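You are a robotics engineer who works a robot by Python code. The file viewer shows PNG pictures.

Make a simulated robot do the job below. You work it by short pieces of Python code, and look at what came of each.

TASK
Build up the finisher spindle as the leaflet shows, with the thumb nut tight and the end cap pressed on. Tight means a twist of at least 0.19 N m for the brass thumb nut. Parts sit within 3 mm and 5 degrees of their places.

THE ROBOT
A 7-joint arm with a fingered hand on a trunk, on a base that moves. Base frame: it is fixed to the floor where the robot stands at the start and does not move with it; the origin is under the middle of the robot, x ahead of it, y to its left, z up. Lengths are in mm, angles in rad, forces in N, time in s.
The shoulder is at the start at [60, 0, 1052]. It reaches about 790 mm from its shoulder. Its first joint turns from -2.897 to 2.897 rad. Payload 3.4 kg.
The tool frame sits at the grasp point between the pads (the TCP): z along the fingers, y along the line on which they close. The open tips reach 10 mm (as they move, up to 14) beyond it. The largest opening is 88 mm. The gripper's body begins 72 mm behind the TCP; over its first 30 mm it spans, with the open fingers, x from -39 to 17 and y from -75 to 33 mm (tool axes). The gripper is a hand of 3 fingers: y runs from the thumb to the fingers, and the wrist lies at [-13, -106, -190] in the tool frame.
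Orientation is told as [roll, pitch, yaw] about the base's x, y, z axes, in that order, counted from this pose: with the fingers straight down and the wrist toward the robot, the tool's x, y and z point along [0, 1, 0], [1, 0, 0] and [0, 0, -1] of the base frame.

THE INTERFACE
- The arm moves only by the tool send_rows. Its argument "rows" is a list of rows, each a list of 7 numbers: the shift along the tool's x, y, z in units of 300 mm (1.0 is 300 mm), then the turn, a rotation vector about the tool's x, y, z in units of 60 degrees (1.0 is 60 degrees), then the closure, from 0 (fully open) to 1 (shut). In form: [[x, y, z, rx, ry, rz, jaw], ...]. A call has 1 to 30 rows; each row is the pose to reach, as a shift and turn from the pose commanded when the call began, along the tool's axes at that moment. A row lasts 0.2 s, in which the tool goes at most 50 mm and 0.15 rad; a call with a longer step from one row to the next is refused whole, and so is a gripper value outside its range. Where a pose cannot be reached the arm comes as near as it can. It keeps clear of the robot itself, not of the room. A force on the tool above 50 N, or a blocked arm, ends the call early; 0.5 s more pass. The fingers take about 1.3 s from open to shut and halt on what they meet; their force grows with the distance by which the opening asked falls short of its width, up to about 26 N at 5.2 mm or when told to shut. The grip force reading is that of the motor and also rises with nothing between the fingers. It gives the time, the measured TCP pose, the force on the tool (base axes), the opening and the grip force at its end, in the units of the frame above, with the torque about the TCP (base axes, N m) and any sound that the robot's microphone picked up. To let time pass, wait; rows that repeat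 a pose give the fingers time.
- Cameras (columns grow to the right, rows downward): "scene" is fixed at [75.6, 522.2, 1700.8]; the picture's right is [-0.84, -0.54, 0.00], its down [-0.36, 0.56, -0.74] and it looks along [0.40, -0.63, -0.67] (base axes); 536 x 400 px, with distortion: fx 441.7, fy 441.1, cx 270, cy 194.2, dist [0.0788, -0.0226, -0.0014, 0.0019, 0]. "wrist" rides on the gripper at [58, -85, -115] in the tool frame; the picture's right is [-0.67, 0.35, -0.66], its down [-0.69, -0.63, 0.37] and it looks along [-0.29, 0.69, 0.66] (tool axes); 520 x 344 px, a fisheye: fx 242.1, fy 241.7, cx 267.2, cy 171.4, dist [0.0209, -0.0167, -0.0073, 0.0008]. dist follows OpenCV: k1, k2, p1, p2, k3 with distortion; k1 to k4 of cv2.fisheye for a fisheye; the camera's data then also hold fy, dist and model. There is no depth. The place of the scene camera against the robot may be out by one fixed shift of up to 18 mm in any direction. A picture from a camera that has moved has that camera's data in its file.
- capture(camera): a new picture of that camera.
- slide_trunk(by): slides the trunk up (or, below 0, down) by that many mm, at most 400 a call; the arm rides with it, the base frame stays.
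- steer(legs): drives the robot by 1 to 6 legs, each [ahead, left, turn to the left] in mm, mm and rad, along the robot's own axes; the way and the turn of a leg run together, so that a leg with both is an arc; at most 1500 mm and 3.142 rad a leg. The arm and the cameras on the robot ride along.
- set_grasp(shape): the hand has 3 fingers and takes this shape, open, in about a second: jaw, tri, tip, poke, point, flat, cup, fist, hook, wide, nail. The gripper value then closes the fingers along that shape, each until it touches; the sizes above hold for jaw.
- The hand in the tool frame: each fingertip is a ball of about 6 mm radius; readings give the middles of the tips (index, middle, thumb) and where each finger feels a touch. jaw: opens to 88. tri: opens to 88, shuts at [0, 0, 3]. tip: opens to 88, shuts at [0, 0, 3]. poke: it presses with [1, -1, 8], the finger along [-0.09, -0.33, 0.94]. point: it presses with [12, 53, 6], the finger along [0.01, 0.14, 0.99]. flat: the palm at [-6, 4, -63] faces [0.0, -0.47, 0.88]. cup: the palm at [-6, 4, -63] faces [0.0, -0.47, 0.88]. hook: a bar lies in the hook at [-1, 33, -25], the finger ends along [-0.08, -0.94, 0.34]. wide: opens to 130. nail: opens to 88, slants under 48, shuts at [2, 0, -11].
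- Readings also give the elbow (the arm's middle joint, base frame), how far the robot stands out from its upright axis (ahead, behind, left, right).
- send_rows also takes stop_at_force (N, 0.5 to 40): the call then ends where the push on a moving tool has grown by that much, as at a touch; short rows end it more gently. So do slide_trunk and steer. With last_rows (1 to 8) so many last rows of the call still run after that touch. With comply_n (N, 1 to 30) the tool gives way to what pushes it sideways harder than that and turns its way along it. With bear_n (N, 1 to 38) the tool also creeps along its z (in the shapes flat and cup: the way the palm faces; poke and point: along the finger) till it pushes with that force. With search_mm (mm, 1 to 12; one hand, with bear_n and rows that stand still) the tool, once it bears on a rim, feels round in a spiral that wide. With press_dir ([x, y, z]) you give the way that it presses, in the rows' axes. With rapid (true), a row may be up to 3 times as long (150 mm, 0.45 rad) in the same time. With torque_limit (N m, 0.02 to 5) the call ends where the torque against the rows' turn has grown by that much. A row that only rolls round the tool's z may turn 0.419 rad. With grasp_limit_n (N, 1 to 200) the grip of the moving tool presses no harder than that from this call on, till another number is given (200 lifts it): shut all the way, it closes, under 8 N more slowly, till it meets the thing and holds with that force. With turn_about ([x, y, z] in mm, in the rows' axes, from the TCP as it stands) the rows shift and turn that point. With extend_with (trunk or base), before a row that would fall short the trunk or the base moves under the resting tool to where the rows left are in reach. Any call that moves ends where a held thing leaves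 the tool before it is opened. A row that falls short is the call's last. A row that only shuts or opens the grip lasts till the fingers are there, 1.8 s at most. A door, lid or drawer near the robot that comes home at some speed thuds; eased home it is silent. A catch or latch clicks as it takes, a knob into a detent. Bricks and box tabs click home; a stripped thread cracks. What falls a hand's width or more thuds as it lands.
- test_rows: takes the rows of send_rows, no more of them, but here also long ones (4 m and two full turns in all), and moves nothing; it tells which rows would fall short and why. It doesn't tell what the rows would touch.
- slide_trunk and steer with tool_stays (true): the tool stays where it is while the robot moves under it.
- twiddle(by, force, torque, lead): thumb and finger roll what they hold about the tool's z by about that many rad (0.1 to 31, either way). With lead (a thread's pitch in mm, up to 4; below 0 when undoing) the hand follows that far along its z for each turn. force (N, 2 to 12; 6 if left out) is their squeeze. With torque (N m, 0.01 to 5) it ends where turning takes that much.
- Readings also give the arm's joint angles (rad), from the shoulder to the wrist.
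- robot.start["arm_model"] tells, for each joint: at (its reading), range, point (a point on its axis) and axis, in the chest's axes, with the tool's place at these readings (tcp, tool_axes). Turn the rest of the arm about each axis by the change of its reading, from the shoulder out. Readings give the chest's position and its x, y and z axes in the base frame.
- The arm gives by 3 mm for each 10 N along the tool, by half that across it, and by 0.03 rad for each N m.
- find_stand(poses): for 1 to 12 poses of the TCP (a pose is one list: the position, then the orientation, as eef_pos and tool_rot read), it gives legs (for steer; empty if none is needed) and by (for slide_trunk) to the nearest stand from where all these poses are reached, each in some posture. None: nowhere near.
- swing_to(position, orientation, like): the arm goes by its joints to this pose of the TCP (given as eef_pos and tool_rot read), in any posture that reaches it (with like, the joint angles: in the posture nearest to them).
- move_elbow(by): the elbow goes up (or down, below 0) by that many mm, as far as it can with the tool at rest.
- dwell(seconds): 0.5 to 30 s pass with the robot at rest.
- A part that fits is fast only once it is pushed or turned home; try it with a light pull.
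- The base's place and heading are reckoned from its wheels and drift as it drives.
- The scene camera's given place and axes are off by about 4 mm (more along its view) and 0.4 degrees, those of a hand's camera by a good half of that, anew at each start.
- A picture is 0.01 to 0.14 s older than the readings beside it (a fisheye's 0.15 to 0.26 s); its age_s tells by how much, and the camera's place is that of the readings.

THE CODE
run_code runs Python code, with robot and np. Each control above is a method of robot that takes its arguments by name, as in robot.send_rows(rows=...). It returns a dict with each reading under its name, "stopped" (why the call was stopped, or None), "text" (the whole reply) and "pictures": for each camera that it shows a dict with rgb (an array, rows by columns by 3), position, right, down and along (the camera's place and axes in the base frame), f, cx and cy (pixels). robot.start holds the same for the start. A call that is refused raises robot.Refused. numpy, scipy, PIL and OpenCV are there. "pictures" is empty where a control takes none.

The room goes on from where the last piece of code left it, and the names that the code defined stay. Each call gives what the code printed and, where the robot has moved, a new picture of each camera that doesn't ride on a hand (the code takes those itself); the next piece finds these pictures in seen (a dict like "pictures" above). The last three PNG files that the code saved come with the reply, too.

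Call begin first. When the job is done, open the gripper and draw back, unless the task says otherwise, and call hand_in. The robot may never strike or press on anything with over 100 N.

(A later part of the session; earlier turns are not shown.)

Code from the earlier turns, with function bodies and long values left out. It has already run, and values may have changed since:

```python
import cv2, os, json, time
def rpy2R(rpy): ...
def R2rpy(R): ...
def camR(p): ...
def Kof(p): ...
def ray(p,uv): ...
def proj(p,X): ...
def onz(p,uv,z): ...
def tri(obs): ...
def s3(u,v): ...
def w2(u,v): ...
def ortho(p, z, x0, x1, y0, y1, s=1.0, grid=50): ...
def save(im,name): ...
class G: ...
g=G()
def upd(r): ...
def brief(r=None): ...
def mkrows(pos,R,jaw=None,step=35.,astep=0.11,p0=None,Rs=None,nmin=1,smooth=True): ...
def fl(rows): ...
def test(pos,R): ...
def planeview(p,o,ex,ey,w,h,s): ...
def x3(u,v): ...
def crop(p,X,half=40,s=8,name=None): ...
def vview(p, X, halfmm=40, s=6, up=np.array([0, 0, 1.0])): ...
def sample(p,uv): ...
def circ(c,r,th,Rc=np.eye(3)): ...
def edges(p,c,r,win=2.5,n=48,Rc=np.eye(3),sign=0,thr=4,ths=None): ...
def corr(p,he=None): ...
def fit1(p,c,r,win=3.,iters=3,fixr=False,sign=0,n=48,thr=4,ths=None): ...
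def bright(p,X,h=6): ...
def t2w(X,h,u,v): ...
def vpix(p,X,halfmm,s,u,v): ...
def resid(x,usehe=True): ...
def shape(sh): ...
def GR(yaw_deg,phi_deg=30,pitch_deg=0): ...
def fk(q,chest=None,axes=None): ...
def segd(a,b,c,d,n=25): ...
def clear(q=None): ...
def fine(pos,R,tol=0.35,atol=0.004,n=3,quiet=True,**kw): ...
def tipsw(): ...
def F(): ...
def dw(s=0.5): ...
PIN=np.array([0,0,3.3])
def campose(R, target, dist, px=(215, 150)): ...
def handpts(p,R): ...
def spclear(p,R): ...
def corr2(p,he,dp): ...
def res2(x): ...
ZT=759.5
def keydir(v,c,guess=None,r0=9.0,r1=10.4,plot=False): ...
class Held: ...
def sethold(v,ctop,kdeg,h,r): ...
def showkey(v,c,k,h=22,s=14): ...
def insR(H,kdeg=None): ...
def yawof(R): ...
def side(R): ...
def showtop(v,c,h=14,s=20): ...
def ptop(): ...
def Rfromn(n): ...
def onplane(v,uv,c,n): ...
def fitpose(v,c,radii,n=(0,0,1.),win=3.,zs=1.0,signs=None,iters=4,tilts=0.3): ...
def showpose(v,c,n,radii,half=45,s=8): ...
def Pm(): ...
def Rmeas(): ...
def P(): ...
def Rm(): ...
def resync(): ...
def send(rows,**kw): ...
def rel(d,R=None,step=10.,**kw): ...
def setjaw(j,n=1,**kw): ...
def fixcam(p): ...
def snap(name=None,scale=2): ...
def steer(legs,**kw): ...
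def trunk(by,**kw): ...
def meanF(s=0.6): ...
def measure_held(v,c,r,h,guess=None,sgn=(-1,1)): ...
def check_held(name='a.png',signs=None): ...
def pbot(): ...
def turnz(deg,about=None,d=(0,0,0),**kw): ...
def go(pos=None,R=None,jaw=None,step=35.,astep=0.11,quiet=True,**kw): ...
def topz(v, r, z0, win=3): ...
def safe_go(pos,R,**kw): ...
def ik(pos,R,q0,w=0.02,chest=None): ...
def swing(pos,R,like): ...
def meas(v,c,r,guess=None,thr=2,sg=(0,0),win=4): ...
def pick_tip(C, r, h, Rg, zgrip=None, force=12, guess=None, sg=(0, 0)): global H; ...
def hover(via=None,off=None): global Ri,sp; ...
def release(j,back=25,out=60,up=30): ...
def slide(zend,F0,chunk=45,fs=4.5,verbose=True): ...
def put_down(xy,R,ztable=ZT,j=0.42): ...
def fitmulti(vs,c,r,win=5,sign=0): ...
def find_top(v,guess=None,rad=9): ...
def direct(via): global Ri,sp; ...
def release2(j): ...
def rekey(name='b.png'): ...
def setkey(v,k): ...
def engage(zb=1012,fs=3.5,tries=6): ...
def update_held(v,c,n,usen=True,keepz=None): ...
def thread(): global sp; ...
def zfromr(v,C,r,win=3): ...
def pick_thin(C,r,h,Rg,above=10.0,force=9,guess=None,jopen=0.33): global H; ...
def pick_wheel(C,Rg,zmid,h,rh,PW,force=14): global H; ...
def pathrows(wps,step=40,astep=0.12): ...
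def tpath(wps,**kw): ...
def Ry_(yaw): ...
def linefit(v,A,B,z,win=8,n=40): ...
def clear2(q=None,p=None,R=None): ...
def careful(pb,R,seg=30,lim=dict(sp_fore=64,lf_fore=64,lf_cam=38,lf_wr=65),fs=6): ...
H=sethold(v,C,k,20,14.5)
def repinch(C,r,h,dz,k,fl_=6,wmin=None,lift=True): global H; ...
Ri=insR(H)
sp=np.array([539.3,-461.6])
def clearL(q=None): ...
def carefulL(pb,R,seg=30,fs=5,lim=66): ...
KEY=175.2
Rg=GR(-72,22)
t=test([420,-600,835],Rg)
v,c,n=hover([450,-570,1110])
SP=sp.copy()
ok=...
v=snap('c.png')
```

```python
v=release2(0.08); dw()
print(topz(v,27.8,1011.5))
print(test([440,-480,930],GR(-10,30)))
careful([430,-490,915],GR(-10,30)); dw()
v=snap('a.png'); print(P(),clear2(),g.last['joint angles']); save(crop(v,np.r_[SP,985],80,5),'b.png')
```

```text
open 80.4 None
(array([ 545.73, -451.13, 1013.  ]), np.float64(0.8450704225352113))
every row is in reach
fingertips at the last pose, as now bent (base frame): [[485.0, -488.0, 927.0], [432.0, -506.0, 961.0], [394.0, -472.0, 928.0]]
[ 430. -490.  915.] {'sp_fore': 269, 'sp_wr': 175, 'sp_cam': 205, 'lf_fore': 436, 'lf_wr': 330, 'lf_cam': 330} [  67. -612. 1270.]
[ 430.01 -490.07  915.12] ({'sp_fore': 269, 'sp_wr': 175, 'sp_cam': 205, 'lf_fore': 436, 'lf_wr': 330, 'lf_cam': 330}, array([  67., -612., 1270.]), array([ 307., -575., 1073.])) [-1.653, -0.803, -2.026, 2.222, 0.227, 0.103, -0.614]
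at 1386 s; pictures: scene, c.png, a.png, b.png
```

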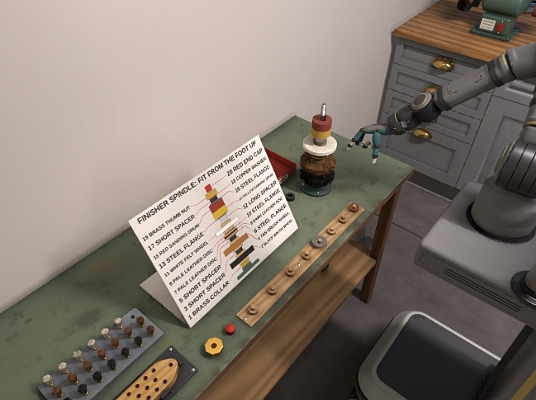

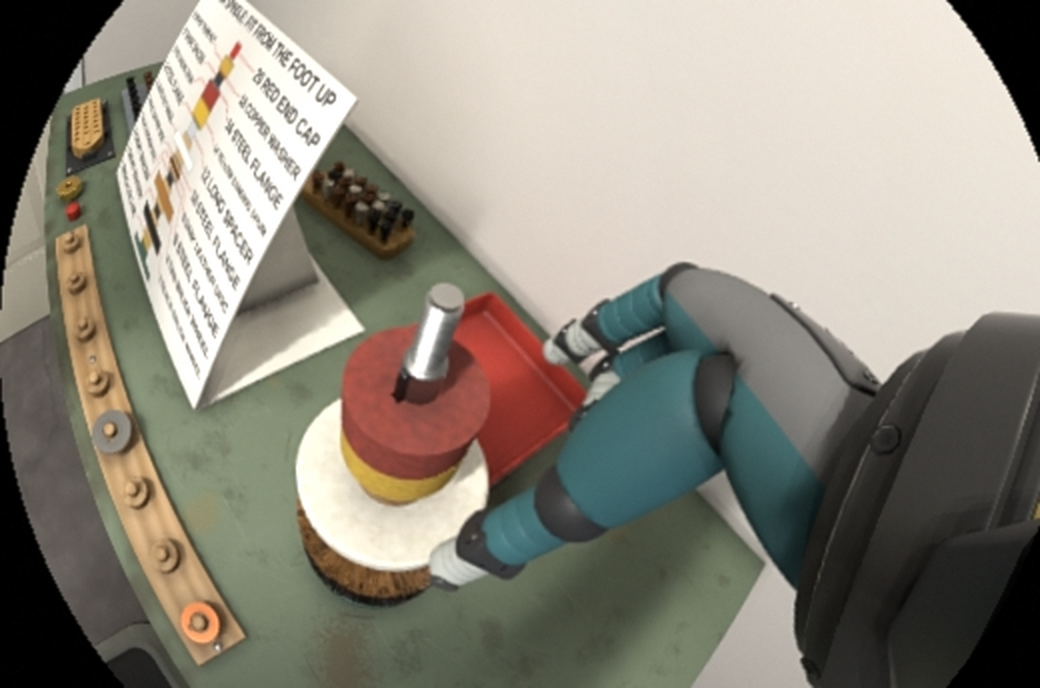

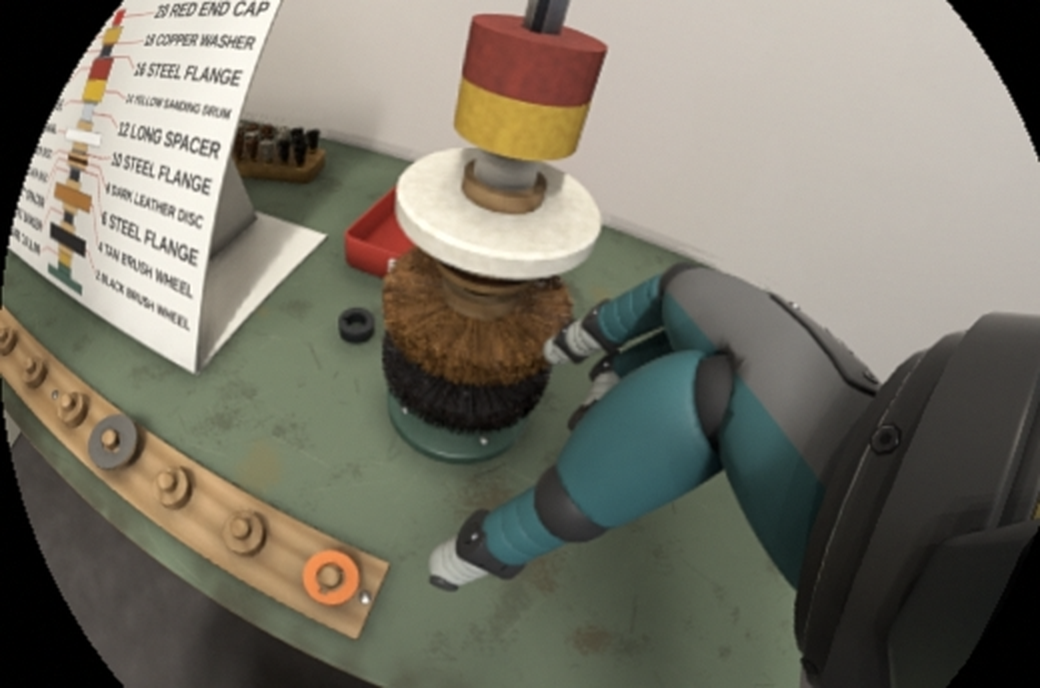

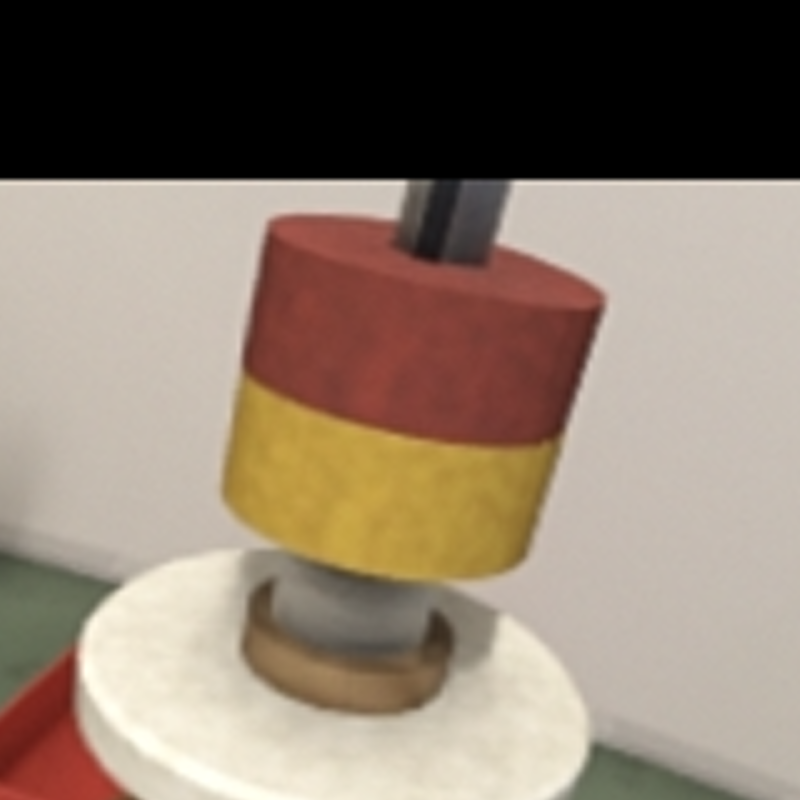

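```python
C=onz(v,w2(113,441),777.5); print(C)
Rg=GR(6,30); setjaw(0.33,1)
print(tpath([([400,-400,860],GR(0,30)),([408,-260,820],Rg)]))
careful([400,-400,860],GR(0,30),seg=50); careful([408,-265,825],Rg,seg=50); dw(); print(g.last['joint angles'])
v=snap('a.png'); o=fit1(v,C,21,6,fixr=True); o=fit1(v,o[0],21,1.5); print(o[0],o[1],o[3],keydir(v,o[0],None)); C=o[0]
def touch_ref(C,r,Rg,guess):
    safe_go(C+[0,0,18]-side(Rg)*14-Rg@PIN,Rg,step=20); dw()
    v=snap(); o=fit1(v,C,r,4,fixr=True); o=fit1(v,o[0],r,1.2); C=o[0]; k=keydir(v,C,guess)[0]; print('  far',C,round(o[1],2),k)
    go(C+[0,0,3]-Rg@PIN,Rg,step=6,stop_at_force=4)
    r_=rel([0,0,-18],step=1.0,stop_at_force=2.0); f=meanF(); zt=(P()+Rm()@PIN)[2]; print('  touch at pinch z',zt,'reading',(Pm()+Rm()@PIN)[2],f,g.last.get('touch'))
    assert r_['stopped'] and abs(zt-767.8)<2.5
    return C,k,zt,f
C,k,zt,f=touch_ref(C,21,Rg,-112)
```

```text
[ 408.21 -243.99  777.5 ]
every row is in reach
[ 400. -400.  860.] {'sp_fore': 257, 'sp_wr': 176, 'sp_cam': 237, 'lf_fore': 380, 'lf_wr': 263, 'lf_cam': 263} [ 104. -631. 1231.]
[ 408. -265.  825.] {'sp_fore': 242, 'sp_wr': 210, 'sp_cam': 283, 'lf_fore': 285, 'lf_wr': 165, 'lf_cam': 165} [ 210. -588. 1190.]
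[-2.316, -1.141, -2.18, 2.272, 0.255, -0.408, -0.702]
[ 407.94 -240.31  777.5 ] 21.248869561189544 0.9791666666666666 (np.float64(-114.0), np.int64(28), 104)
  far [ 408.18 -240.2   777.5 ] 21.23 -114.0
  [stop] [408.7, -241.7, 770.8] [0.6, -0.2, 2.3] stopped in row 17: the force on the tool changed by as much as was asked; t
  touch at pinch z 767.9390942516442 reading 767.8390942516443 [0.2 0.  1.1] [None, None, [-4.3, -39.6, 8.4]]
at 1408 s; pictures: scene, a.png
```

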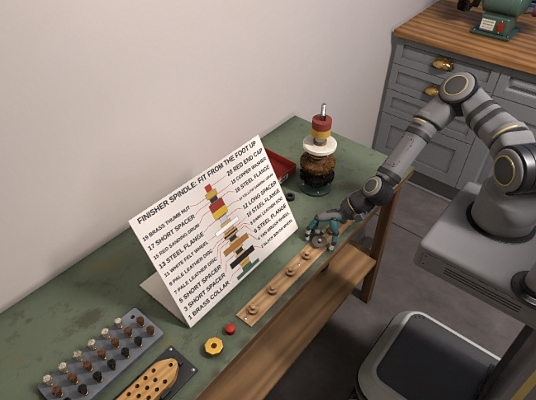

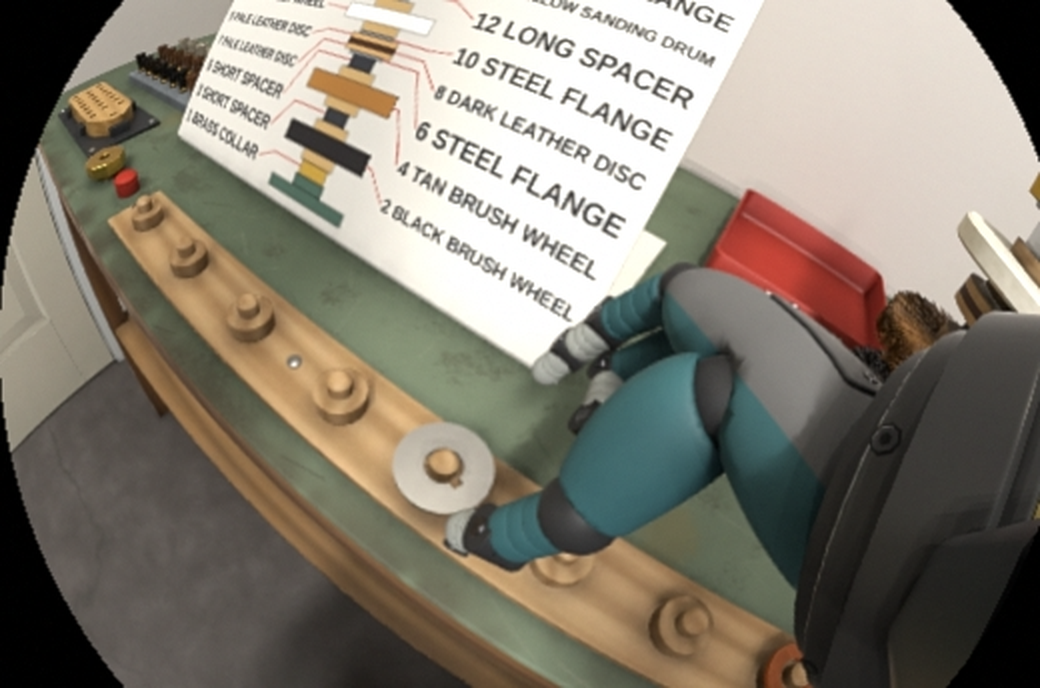

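```python
v,c,n=repinch(C,21,2,10.1,k)
```

```text
r 21.16 off [-0.09  0.1  -0.16] reading-est [ 0.2   0.12 -0.02]
t 1413.3 pos [408.5, -241.7, 780.5] rot [0.52, 0.001, 0.105] F [-0.6, 1.0, 0.2] T [-0.01, 0.0, 0.04] w 36.9 gf 5.6 stop None
   [[-0.4, 22.7, 4.0], [-6.8, -2.5, -48.6], [0.1, -25.6, 2.8]] [[0.5, 19.9, 3.1], None, [-1.4, -21.4, 1.3]]
  gripped [ 408.14 -241.32  778.07] [-0.25 -0.24] 0.73 (np.float64(-114.0), np.int64(26), 84)
held top [-0.77 -0.1   2.38] up [ 0.5  -0.   -0.87] key [-0.75 -0.5  -0.43]
   36.9 6.3 [[0.4, 19.7, 2.3], None, [-1.0, -22.1, 1.7]]
shift [-0.39  0.05  0.54] tilt deg [ 0.45 -0.9 ] was [-0.    0.02] inl 0.83
at 1415 s; pictures: scene, b.png, a.png
```

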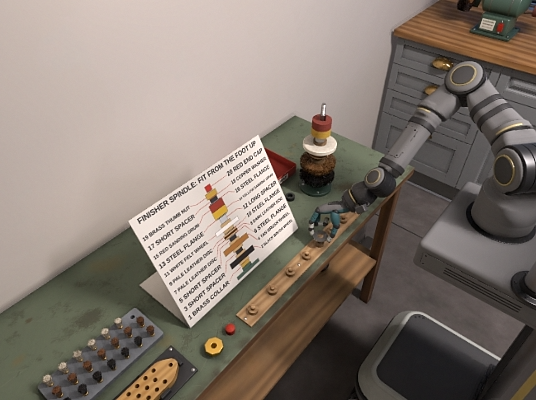

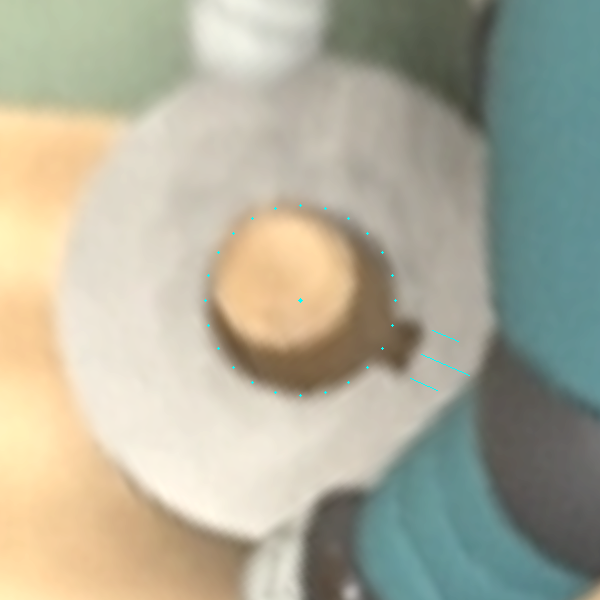

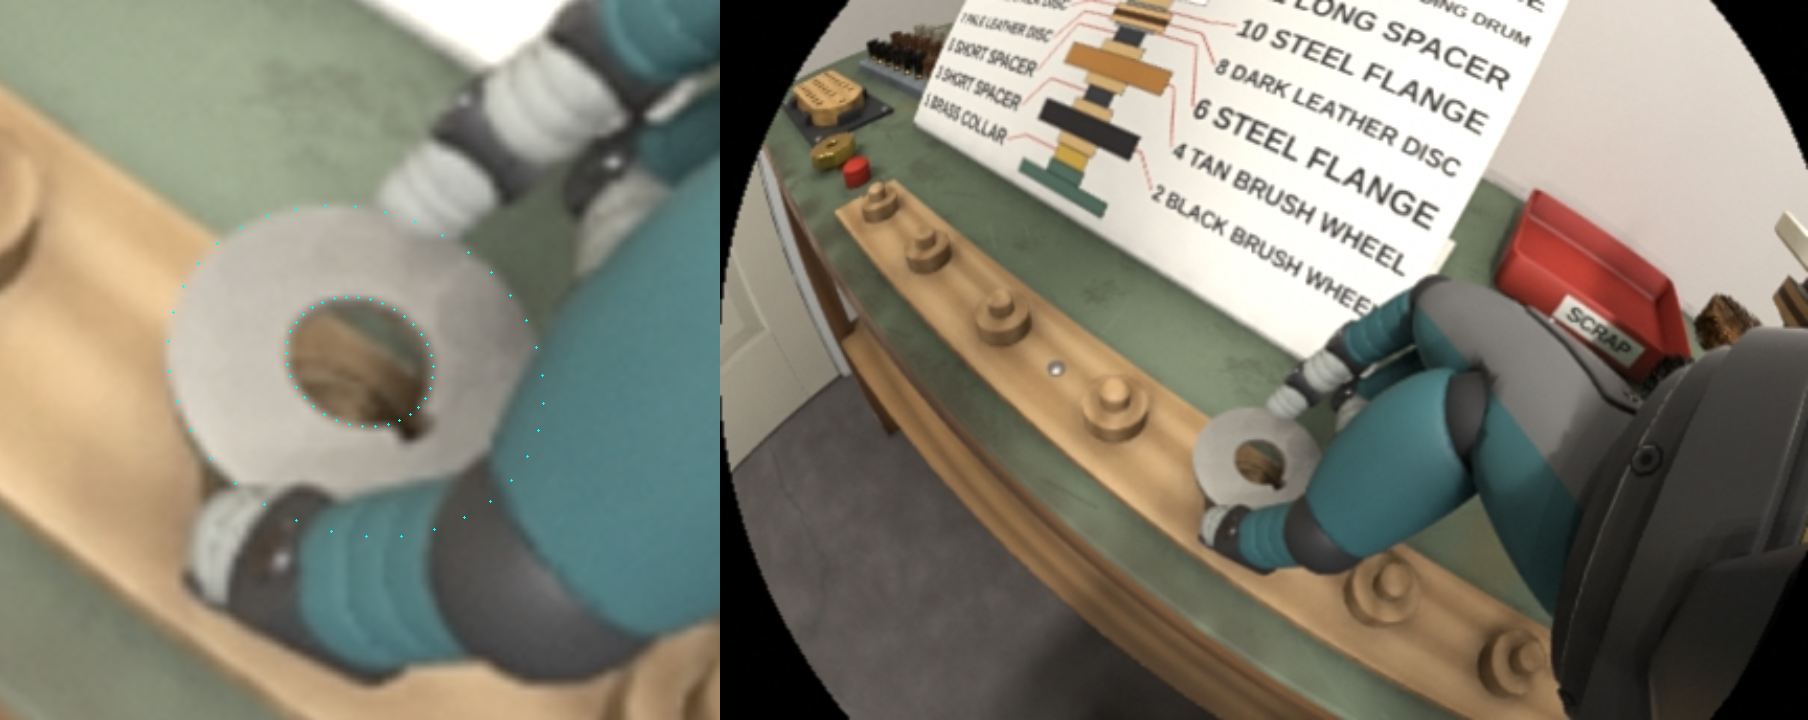

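```python
print(tpath([([420,-300,900],Rg),([450,-400,1090],GR(-20,30)),([500,-450,1090],insR(H))]))
safe_go([420,-300,900],Rg,step=20); print(g.last['joint angles'],clear2())
safe_go([450,-400,1090],GR(-20,30),step=25); print(g.last['joint angles'],clear2())
v,c,n=hover([500,-450,1095]); update_held(v,c,n,False)
save(g.im1,'b.png'); v=snap('c.png'); print(clear2(), g.last['width'], g.last.get('touch'))
print(tpath([(np.r_[sp,1068]-Ri@H.top,Ri),(np.r_[sp,1010]-Ri@H.top,Ri)]))
```

```text
every row is in reach
[-2.142, -0.826, -2.033, 2.314, 0.389, -0.143, -0.649] ({'sp_fore': 222, 'sp_wr': 179, 'sp_cam': 252, 'lf_fore': 321, 'lf_wr': 201, 'lf_cam': 201}, array([ 159., -577., 1264.]), array([ 327., -416., 1056.]))
[-0.77, -0.223, -0.806, 2.21, 0.363, 0.349, 0.077] ({'sp_fore': 295, 'sp_wr': 170, 'sp_cam': 250, 'lf_fore': 433, 'lf_wr': 312, 'lf_cam': 312}, array([  24., -455., 1358.]), array([ 315., -464., 1246.]))
insert yaw -64.8
shift [-1.37  0.23  0.87] tilt deg [-3.76 -1.82] was [-0.03 -0.09] inl 0.63
spindle [ 546.55 -452.09 1061.7 ] 0.9 score 1.55
[-0.075, 0.059, -0.017, 2.03, -0.888, 0.487, 1.986]
({'sp_fore': 247, 'sp_wr': 124, 'sp_cam': 174, 'lf_fore': 366, 'lf_wr': 288, 'lf_cam': 272}, array([  84., -414., 1357.]), array([ 371., -418., 1233.])) 36.3 [[-1.1, 19.8, 2.5], None, [0.3, -22.2, 2.3]]
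every row is in reach
at 1424 s; pictures: scene, b.png, c.png
```

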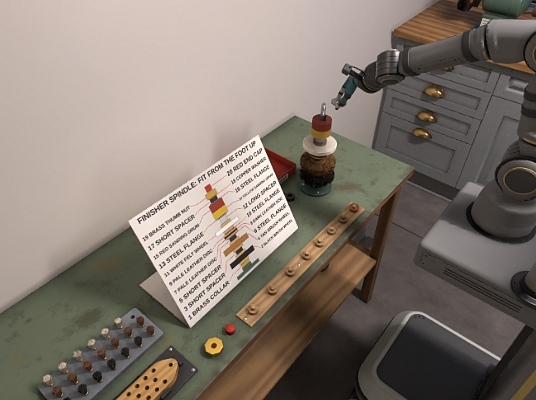

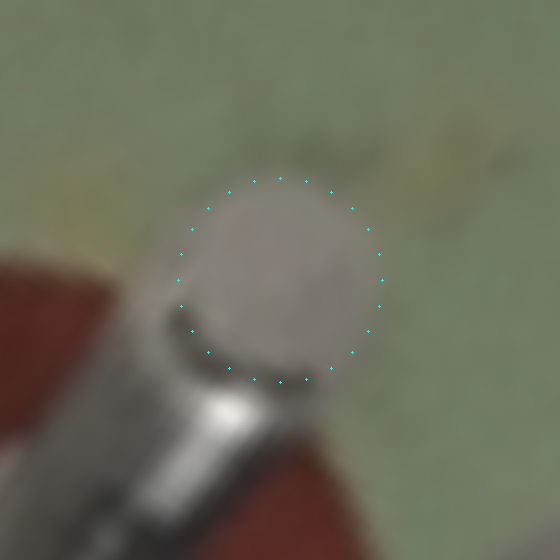

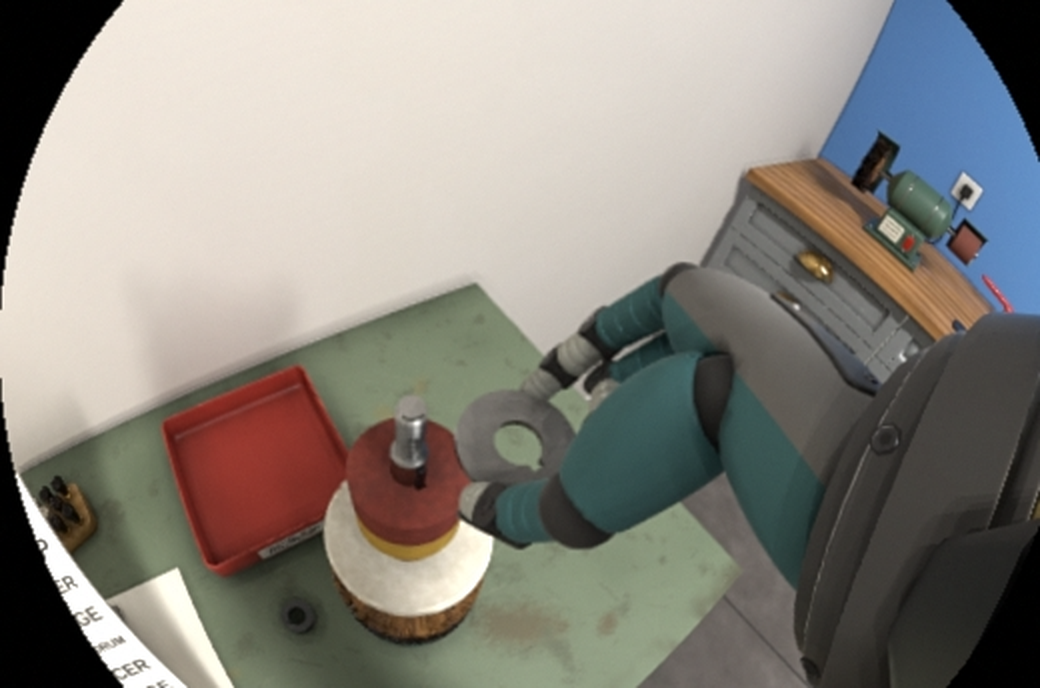

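```python
sp=np.array([546.3,-451.9]); ok=thread(); print(ok,g.last['joint angles'])
```

```text
on thread: part moved [ 0.47 -0.19 -0.  ] inl 0.71 spindle-part [-1.91 -0.16] 0.44 key [176.0, 26.0, 25.0]
False [-0.108, 0.211, -0.005, 1.878, -0.908, 0.518, 2.033]
at 1426 s; pictures: scene, a.png
```

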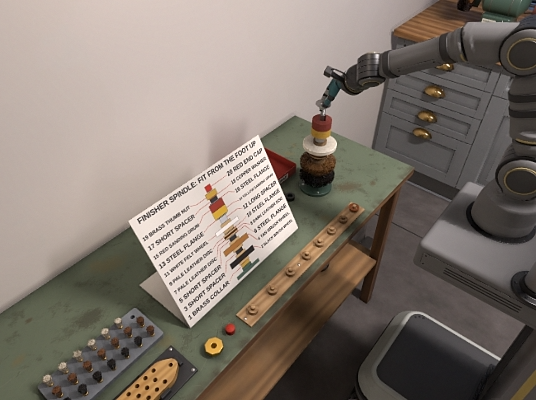

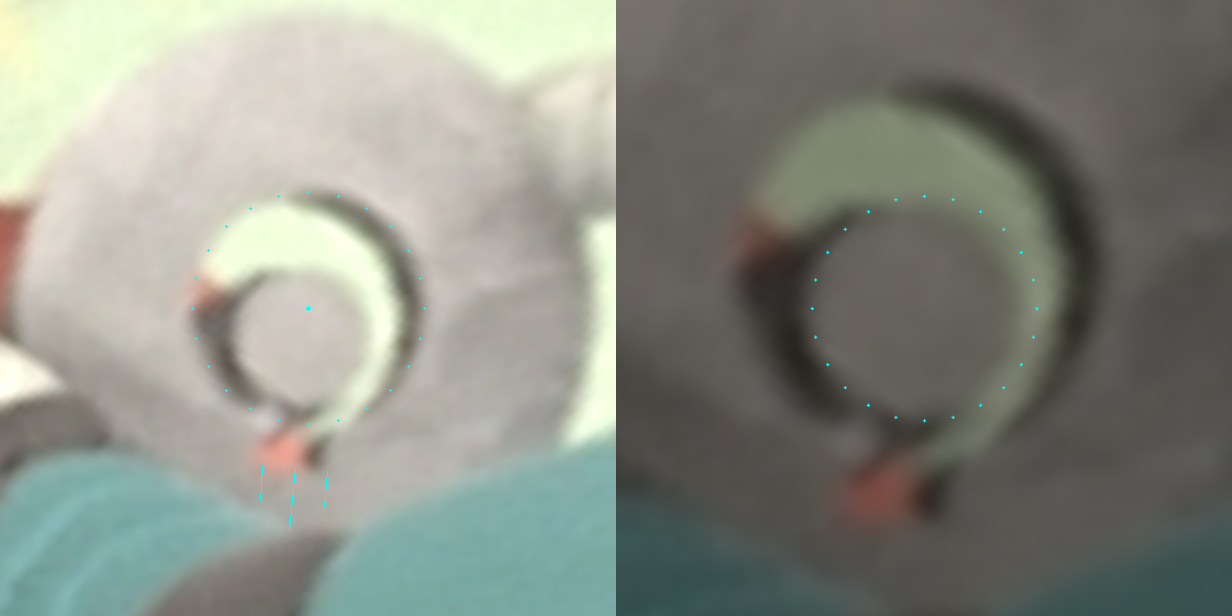

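```python
rel([-1.8,0.1,0]); dw()
rel([0,0,1036-pbot()[2]],step=4,stop_at_force=3)
r=rel([0,0,1020.5-pbot()[2]],step=1.0,stop_at_force=2.5); f=meanF(1.0); print(f,pbot(),g.last['width'],g.last.get('touch'))
v=snap('c.png'); c=ptop(); save(np.hstack([showkey(v,c,KEY),cv2.resize(crop(v,c,60,6),(616,616))]),'b.png')
```

```text
[ 2.3 -1.4  0.7] [ 545.09 -451.99 1020.49] 35.8 [[-0.1, 20.4, 3.8], None, [0.3, -20.5, 1.5]]
at 1434 s; pictures: scene, c.png, b.png
```

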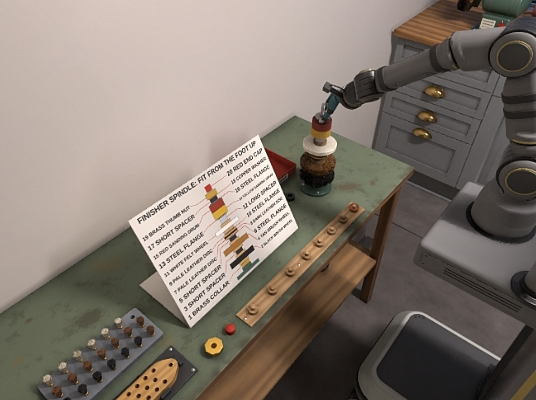

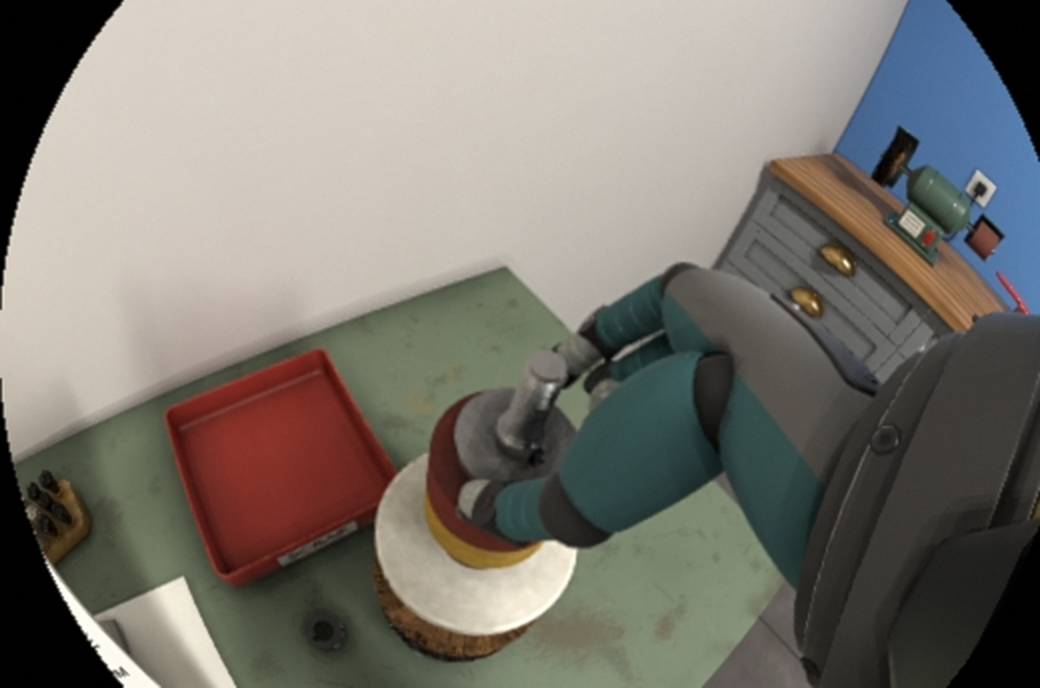

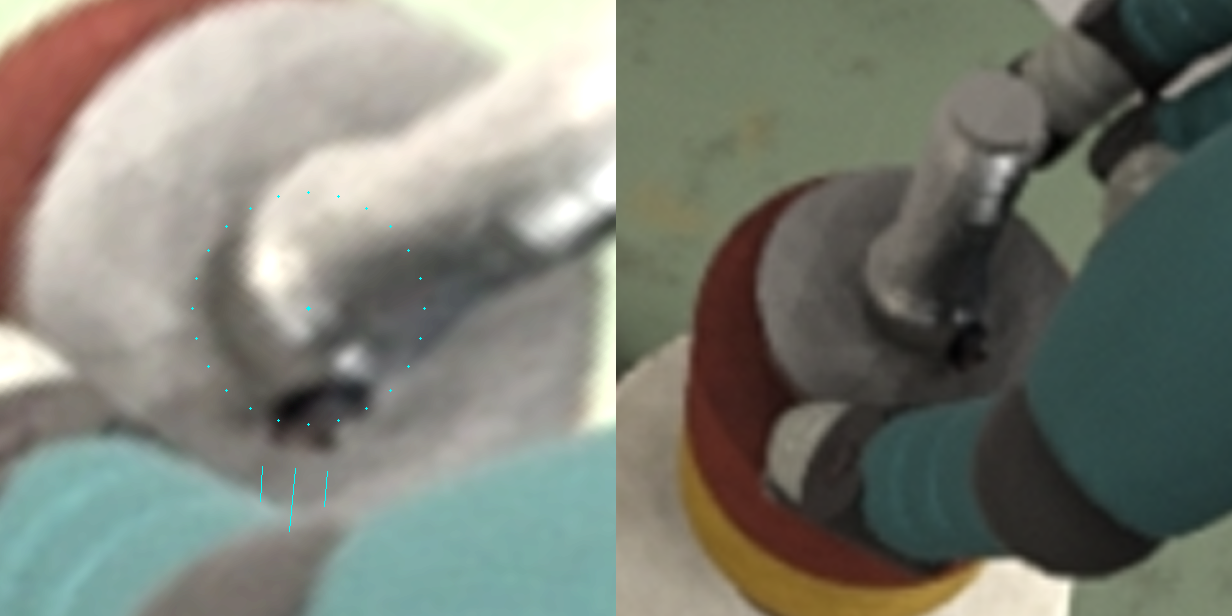

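```python
rel([0.7,-0.4,0])
r=rel([0,0,-9],step=1.0,stop_at_force=2.5); f=meanF(1.0); print(f,pbot(),g.last['width'],g.last.get('touch'))
if f[2]>1.5: rel([0,0,0.7])
setjaw(0.5,2); print(g.last['width'],g.last.get('touch'))
v=release2(0.33); dw(); save(crop(v,np.r_[SP,1018],60,6),'b.png'); v=snap('a.png'); print(P(),g.last['joint angles'])
```

```text
[stop] [547.4, -452.3, 1023.9] [0.6, 0.5, 1.6] stopped in row 5: the force on the tool changed by as much as was asked; th
[-0.3 -0.1  0.1] [ 545.89 -452.41 1019.45] 38.4 [[0.3, 19.3, 3.3], None, [-0.7, -22.1, 3.8]]
43.9 None
open 55.6 None
[ 447.77 -372.74 1047.07] [-0.291, -0.058, 0.103, 2.262, -1.086, 0.667, 2.435]
at 1444 s; pictures: scene, c.png, b.png, a.png
```

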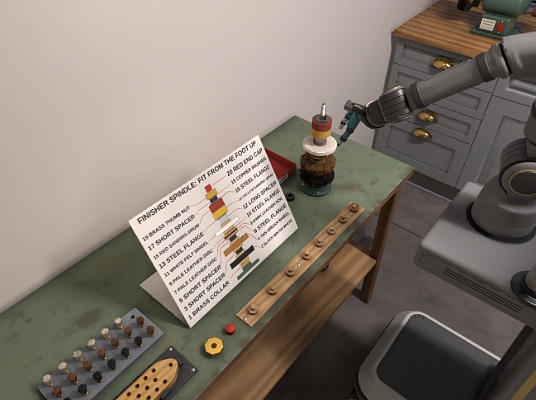

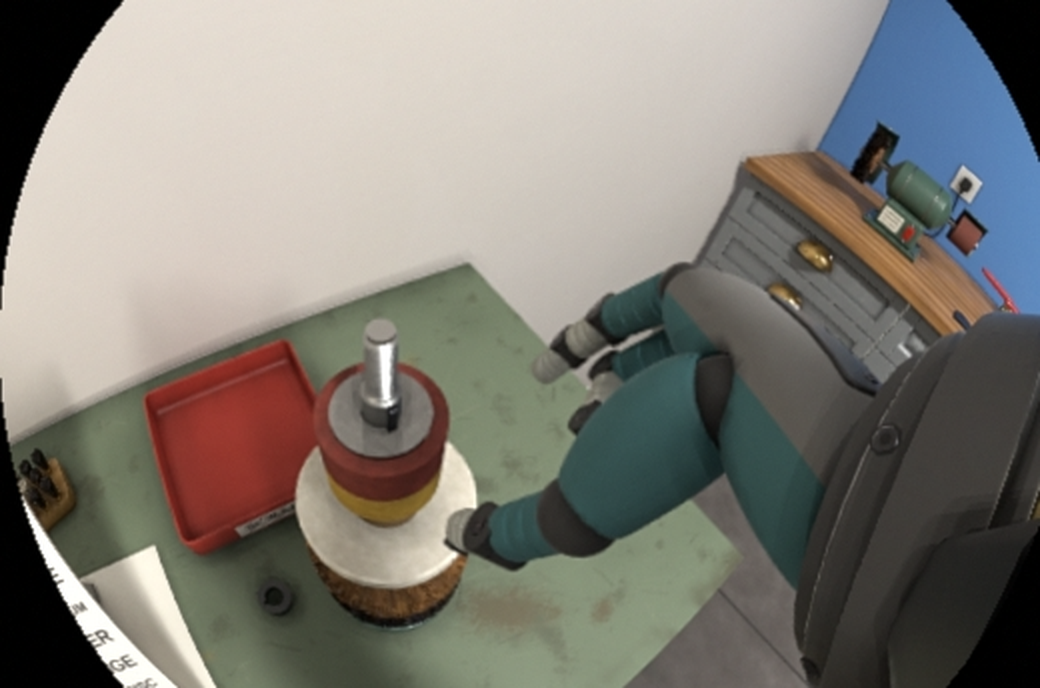

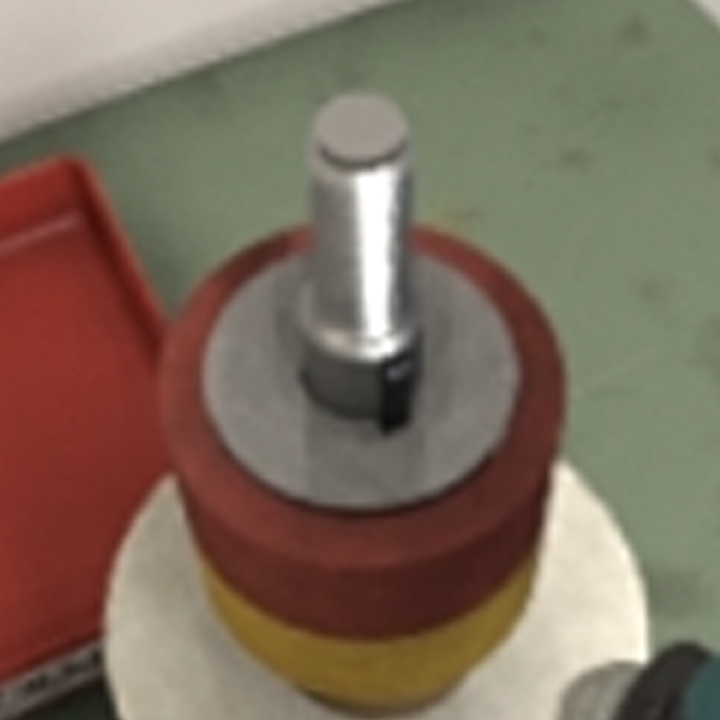

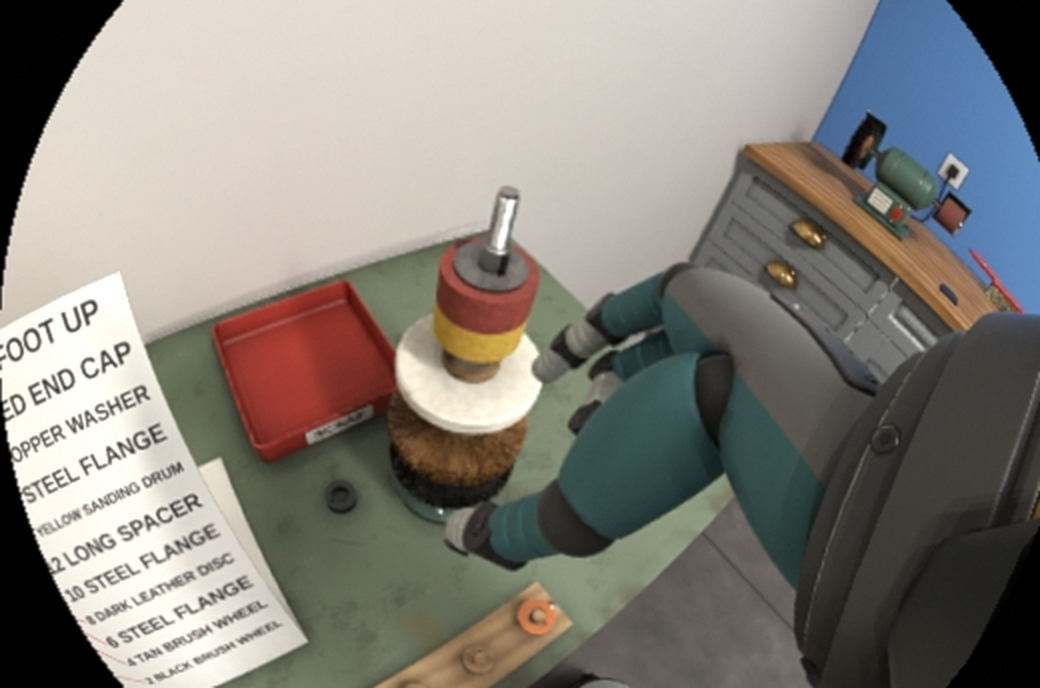

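```python
C=onz(v,w2(341,494),771.5); print(C, 'tray rim',onz(v,w2(258,443),788),onz(v,w2(385,393),788),'leaf',onz(v,w2(308,642),ZT),onz(v,w2(121,272),1026))
setjaw(0.45,1); print(g.last['width'])
Rg=GR(0,-10)
print(tpath([([450,-360,950],GR(-20,10)),([470,-352,830],Rg),([580,-355,810],Rg),([580,-357,770],Rg)]))
safe_go([450,-360,950],GR(-20,10)); print(g.last['joint angles'],g.last['elbow'])
careful([470,-352,830],Rg,seg=40); print(g.last['joint angles']); dw(); v=snap('a.png')
C,k=meas(v,C,14.5,None); save(showkey(v,C,k),'b.png')
```

```text
[ 580.41 -356.68  771.5 ] tray rim [ 657.34 -314.07  788.  ] [ 640.79 -445.39  788.  ] leaf [ 488.9  -258.24  759.5 ] [ 634.54 -272.04 1026.  ]
46.1
every row is in reach
[-0.188, 0.176, 0.04, 2.265, -1.307, 0.182, 1.805] [110.2, -405.2, 1349.4]
[ 470. -352.  830.] {'sp_fore': 218, 'sp_wr': 149, 'sp_cam': 243, 'lf_fore': 242, 'lf_wr': 142, 'lf_cam': 142} [ 214. -377. 1287.]
[-0.258, 0.641, 0.063, 2.082, -2.124, 0.37, 2.222]
  rim [ 580.45 -355.45  771.5 ] 14.49 0.92 bore [ 580.81 -355.38] 7.94 0.83 key [102.0, 24.0, 29.0]
at 1456 s; pictures: scene, a.png, b.png
```

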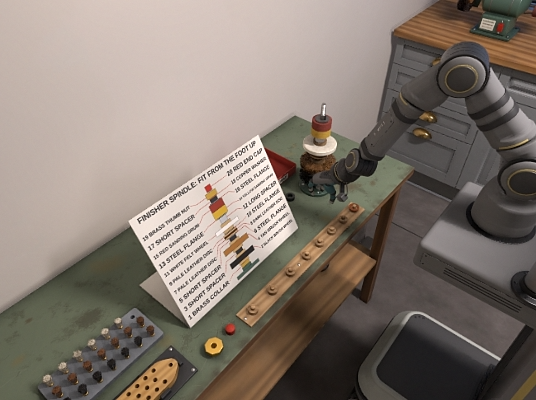

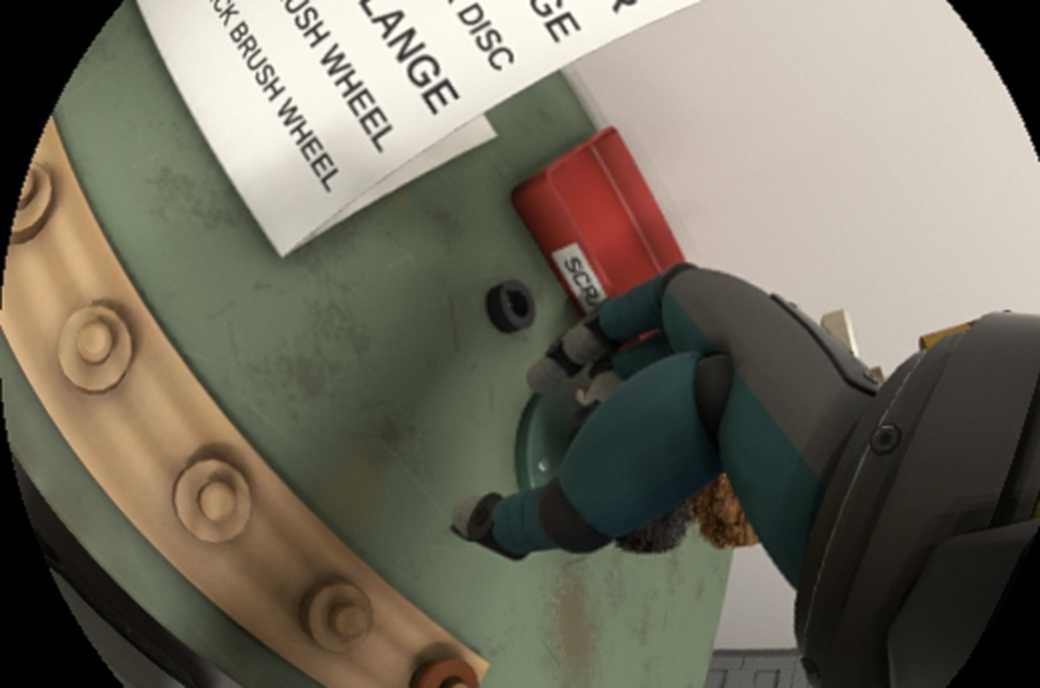

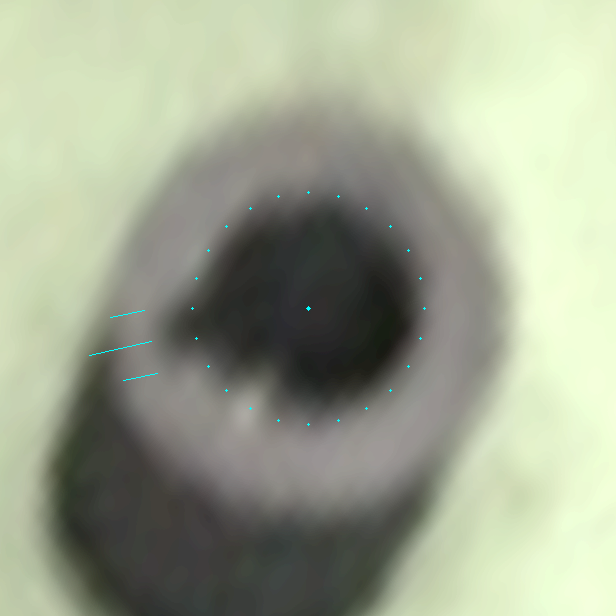

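```python
LB=np.array([489,-258,760.]); LT=np.array([635,-272,1026.])
careful([530,-352,800],Rg,seg=20,fs=3); careful([578,-354,796],Rg,seg=12,fs=3); dw(); print(meanF(), g.last['joint angles'])
v=snap('a.png'); C,k=meas(v,C,14.5,100)
```

```text
[ 530. -352.  800.] {'sp_fore': 169, 'sp_wr': 113, 'sp_cam': 207, 'lf_fore': 179, 'lf_wr': 98, 'lf_cam': 91} [ 247. -364. 1245.]
[ 578. -354.  796.] {'sp_fore': 137, 'sp_wr': 101, 'sp_cam': 185, 'lf_fore': 139, 'lf_wr': 86, 'lf_cam': 56} [ 264. -360. 1214.]
[-0.1  0.1 -0.3] [-0.316, 0.983, -0.084, 1.529, -1.459, 0.197, 1.555]
  rim [ 580.38 -355.63  771.5 ] 14.44 0.96 bore [ 580.42 -355.61] 8.15 0.85 key [91.0, 12.0, 12.0]
at 1466 s; pictures: scene, a.png
```

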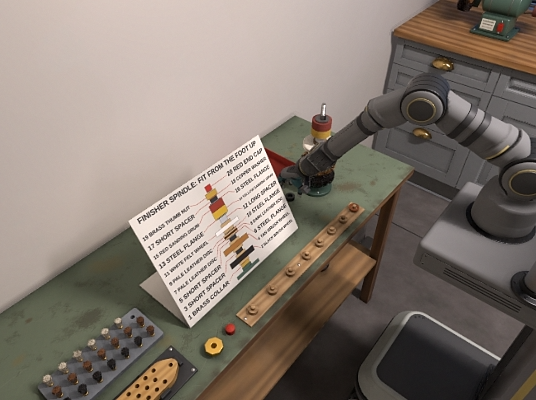

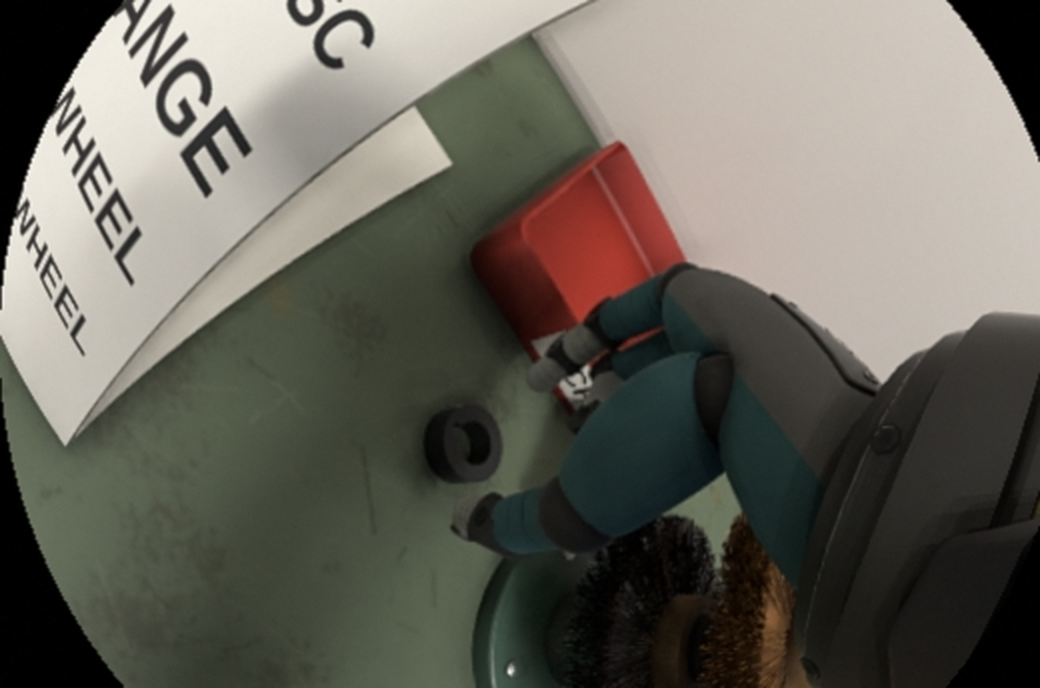

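```python
r=go(C+[0,0,4]-Rg@PIN,Rg,step=4,stop_at_force=3); assert not r['stopped']
r=rel([0,0,-11],step=1.2,stop_at_force=2.5); print('touch',(P()+Rm()@PIN),g.last.get('touch'),meanF()); rel([0,0,0.8])
dw(); C,k=meas(snap(),C,14.5,100); d=C-(P()+Rm()@PIN); d[2]=0; print(d)
if np.linalg.norm(d)>0.6: rel(d)
setjaw(1.0,2,grasp_limit_n=12); r_=dw(); brief(); print(r_['fingertips'],r_.get('touch'))
v=snap(); C,k=meas(v,C,14.5,100); H=sethold(v,C,k,12,14.5); save(showkey(v,C,k),'b.png')
rel([0,0,20],step=5); r_=dw(); print(r_['width'],r_.get('touch')); v,c,n=check_held('a.png')
```

```text
[stop] [580.4, -354.5, 768.8] [0.1, 0.7, 1.7] stopped in row 10: the force on the tool changed by as much as was asked; t
touch [ 580.37 -355.58  765.55] [None, None, [3.4, -34.2, 8.6]] [-1.3  0.4  2.5]
  rim [ 578.71 -354.18  771.5 ] 14.19 0.96 bore [ 578.7  -354.31] 7.98 0.92 key [94.5, 13.0, 8.0]
[-1.58  1.38  0.  ]
t 1475.3 pos [579.4, -355.3, 769.2] rot [-0.18, -0.001, -0.007] F [0.2, 0.0, -0.8] T [0.02, 0.0, 0.0] w 24.4 gf 11.6 stop None
[[-0.4, 15.3, 3.3], [-6.6, -3.1, -46.9], [0.2, -18.4, 1.6]] [[-1.8, 12.1, 3.2], None, [0.2, -15.1, 1.7]]
  rim [ 577.45 -356.39  771.5 ] 14.31 0.81 bore [ 577.7  -356.51] 7.97 0.79 key [100.5, 29.0, 12.0]
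held top [-2.84 -1.25 -1.31] up [-0.18  0.   -0.98] key [ 0.97 -0.19 -0.17]
24.4 [[-1.1, 12.6, 2.9], None, [-0.1, -15.0, 2.4]]
shift [-0.19 -0.17 -0.05] tilt deg [ 0.14 -0.6 ] was [-0.    0.03] inl 0.6
at 1477 s; pictures: scene, b.png, a.png
```

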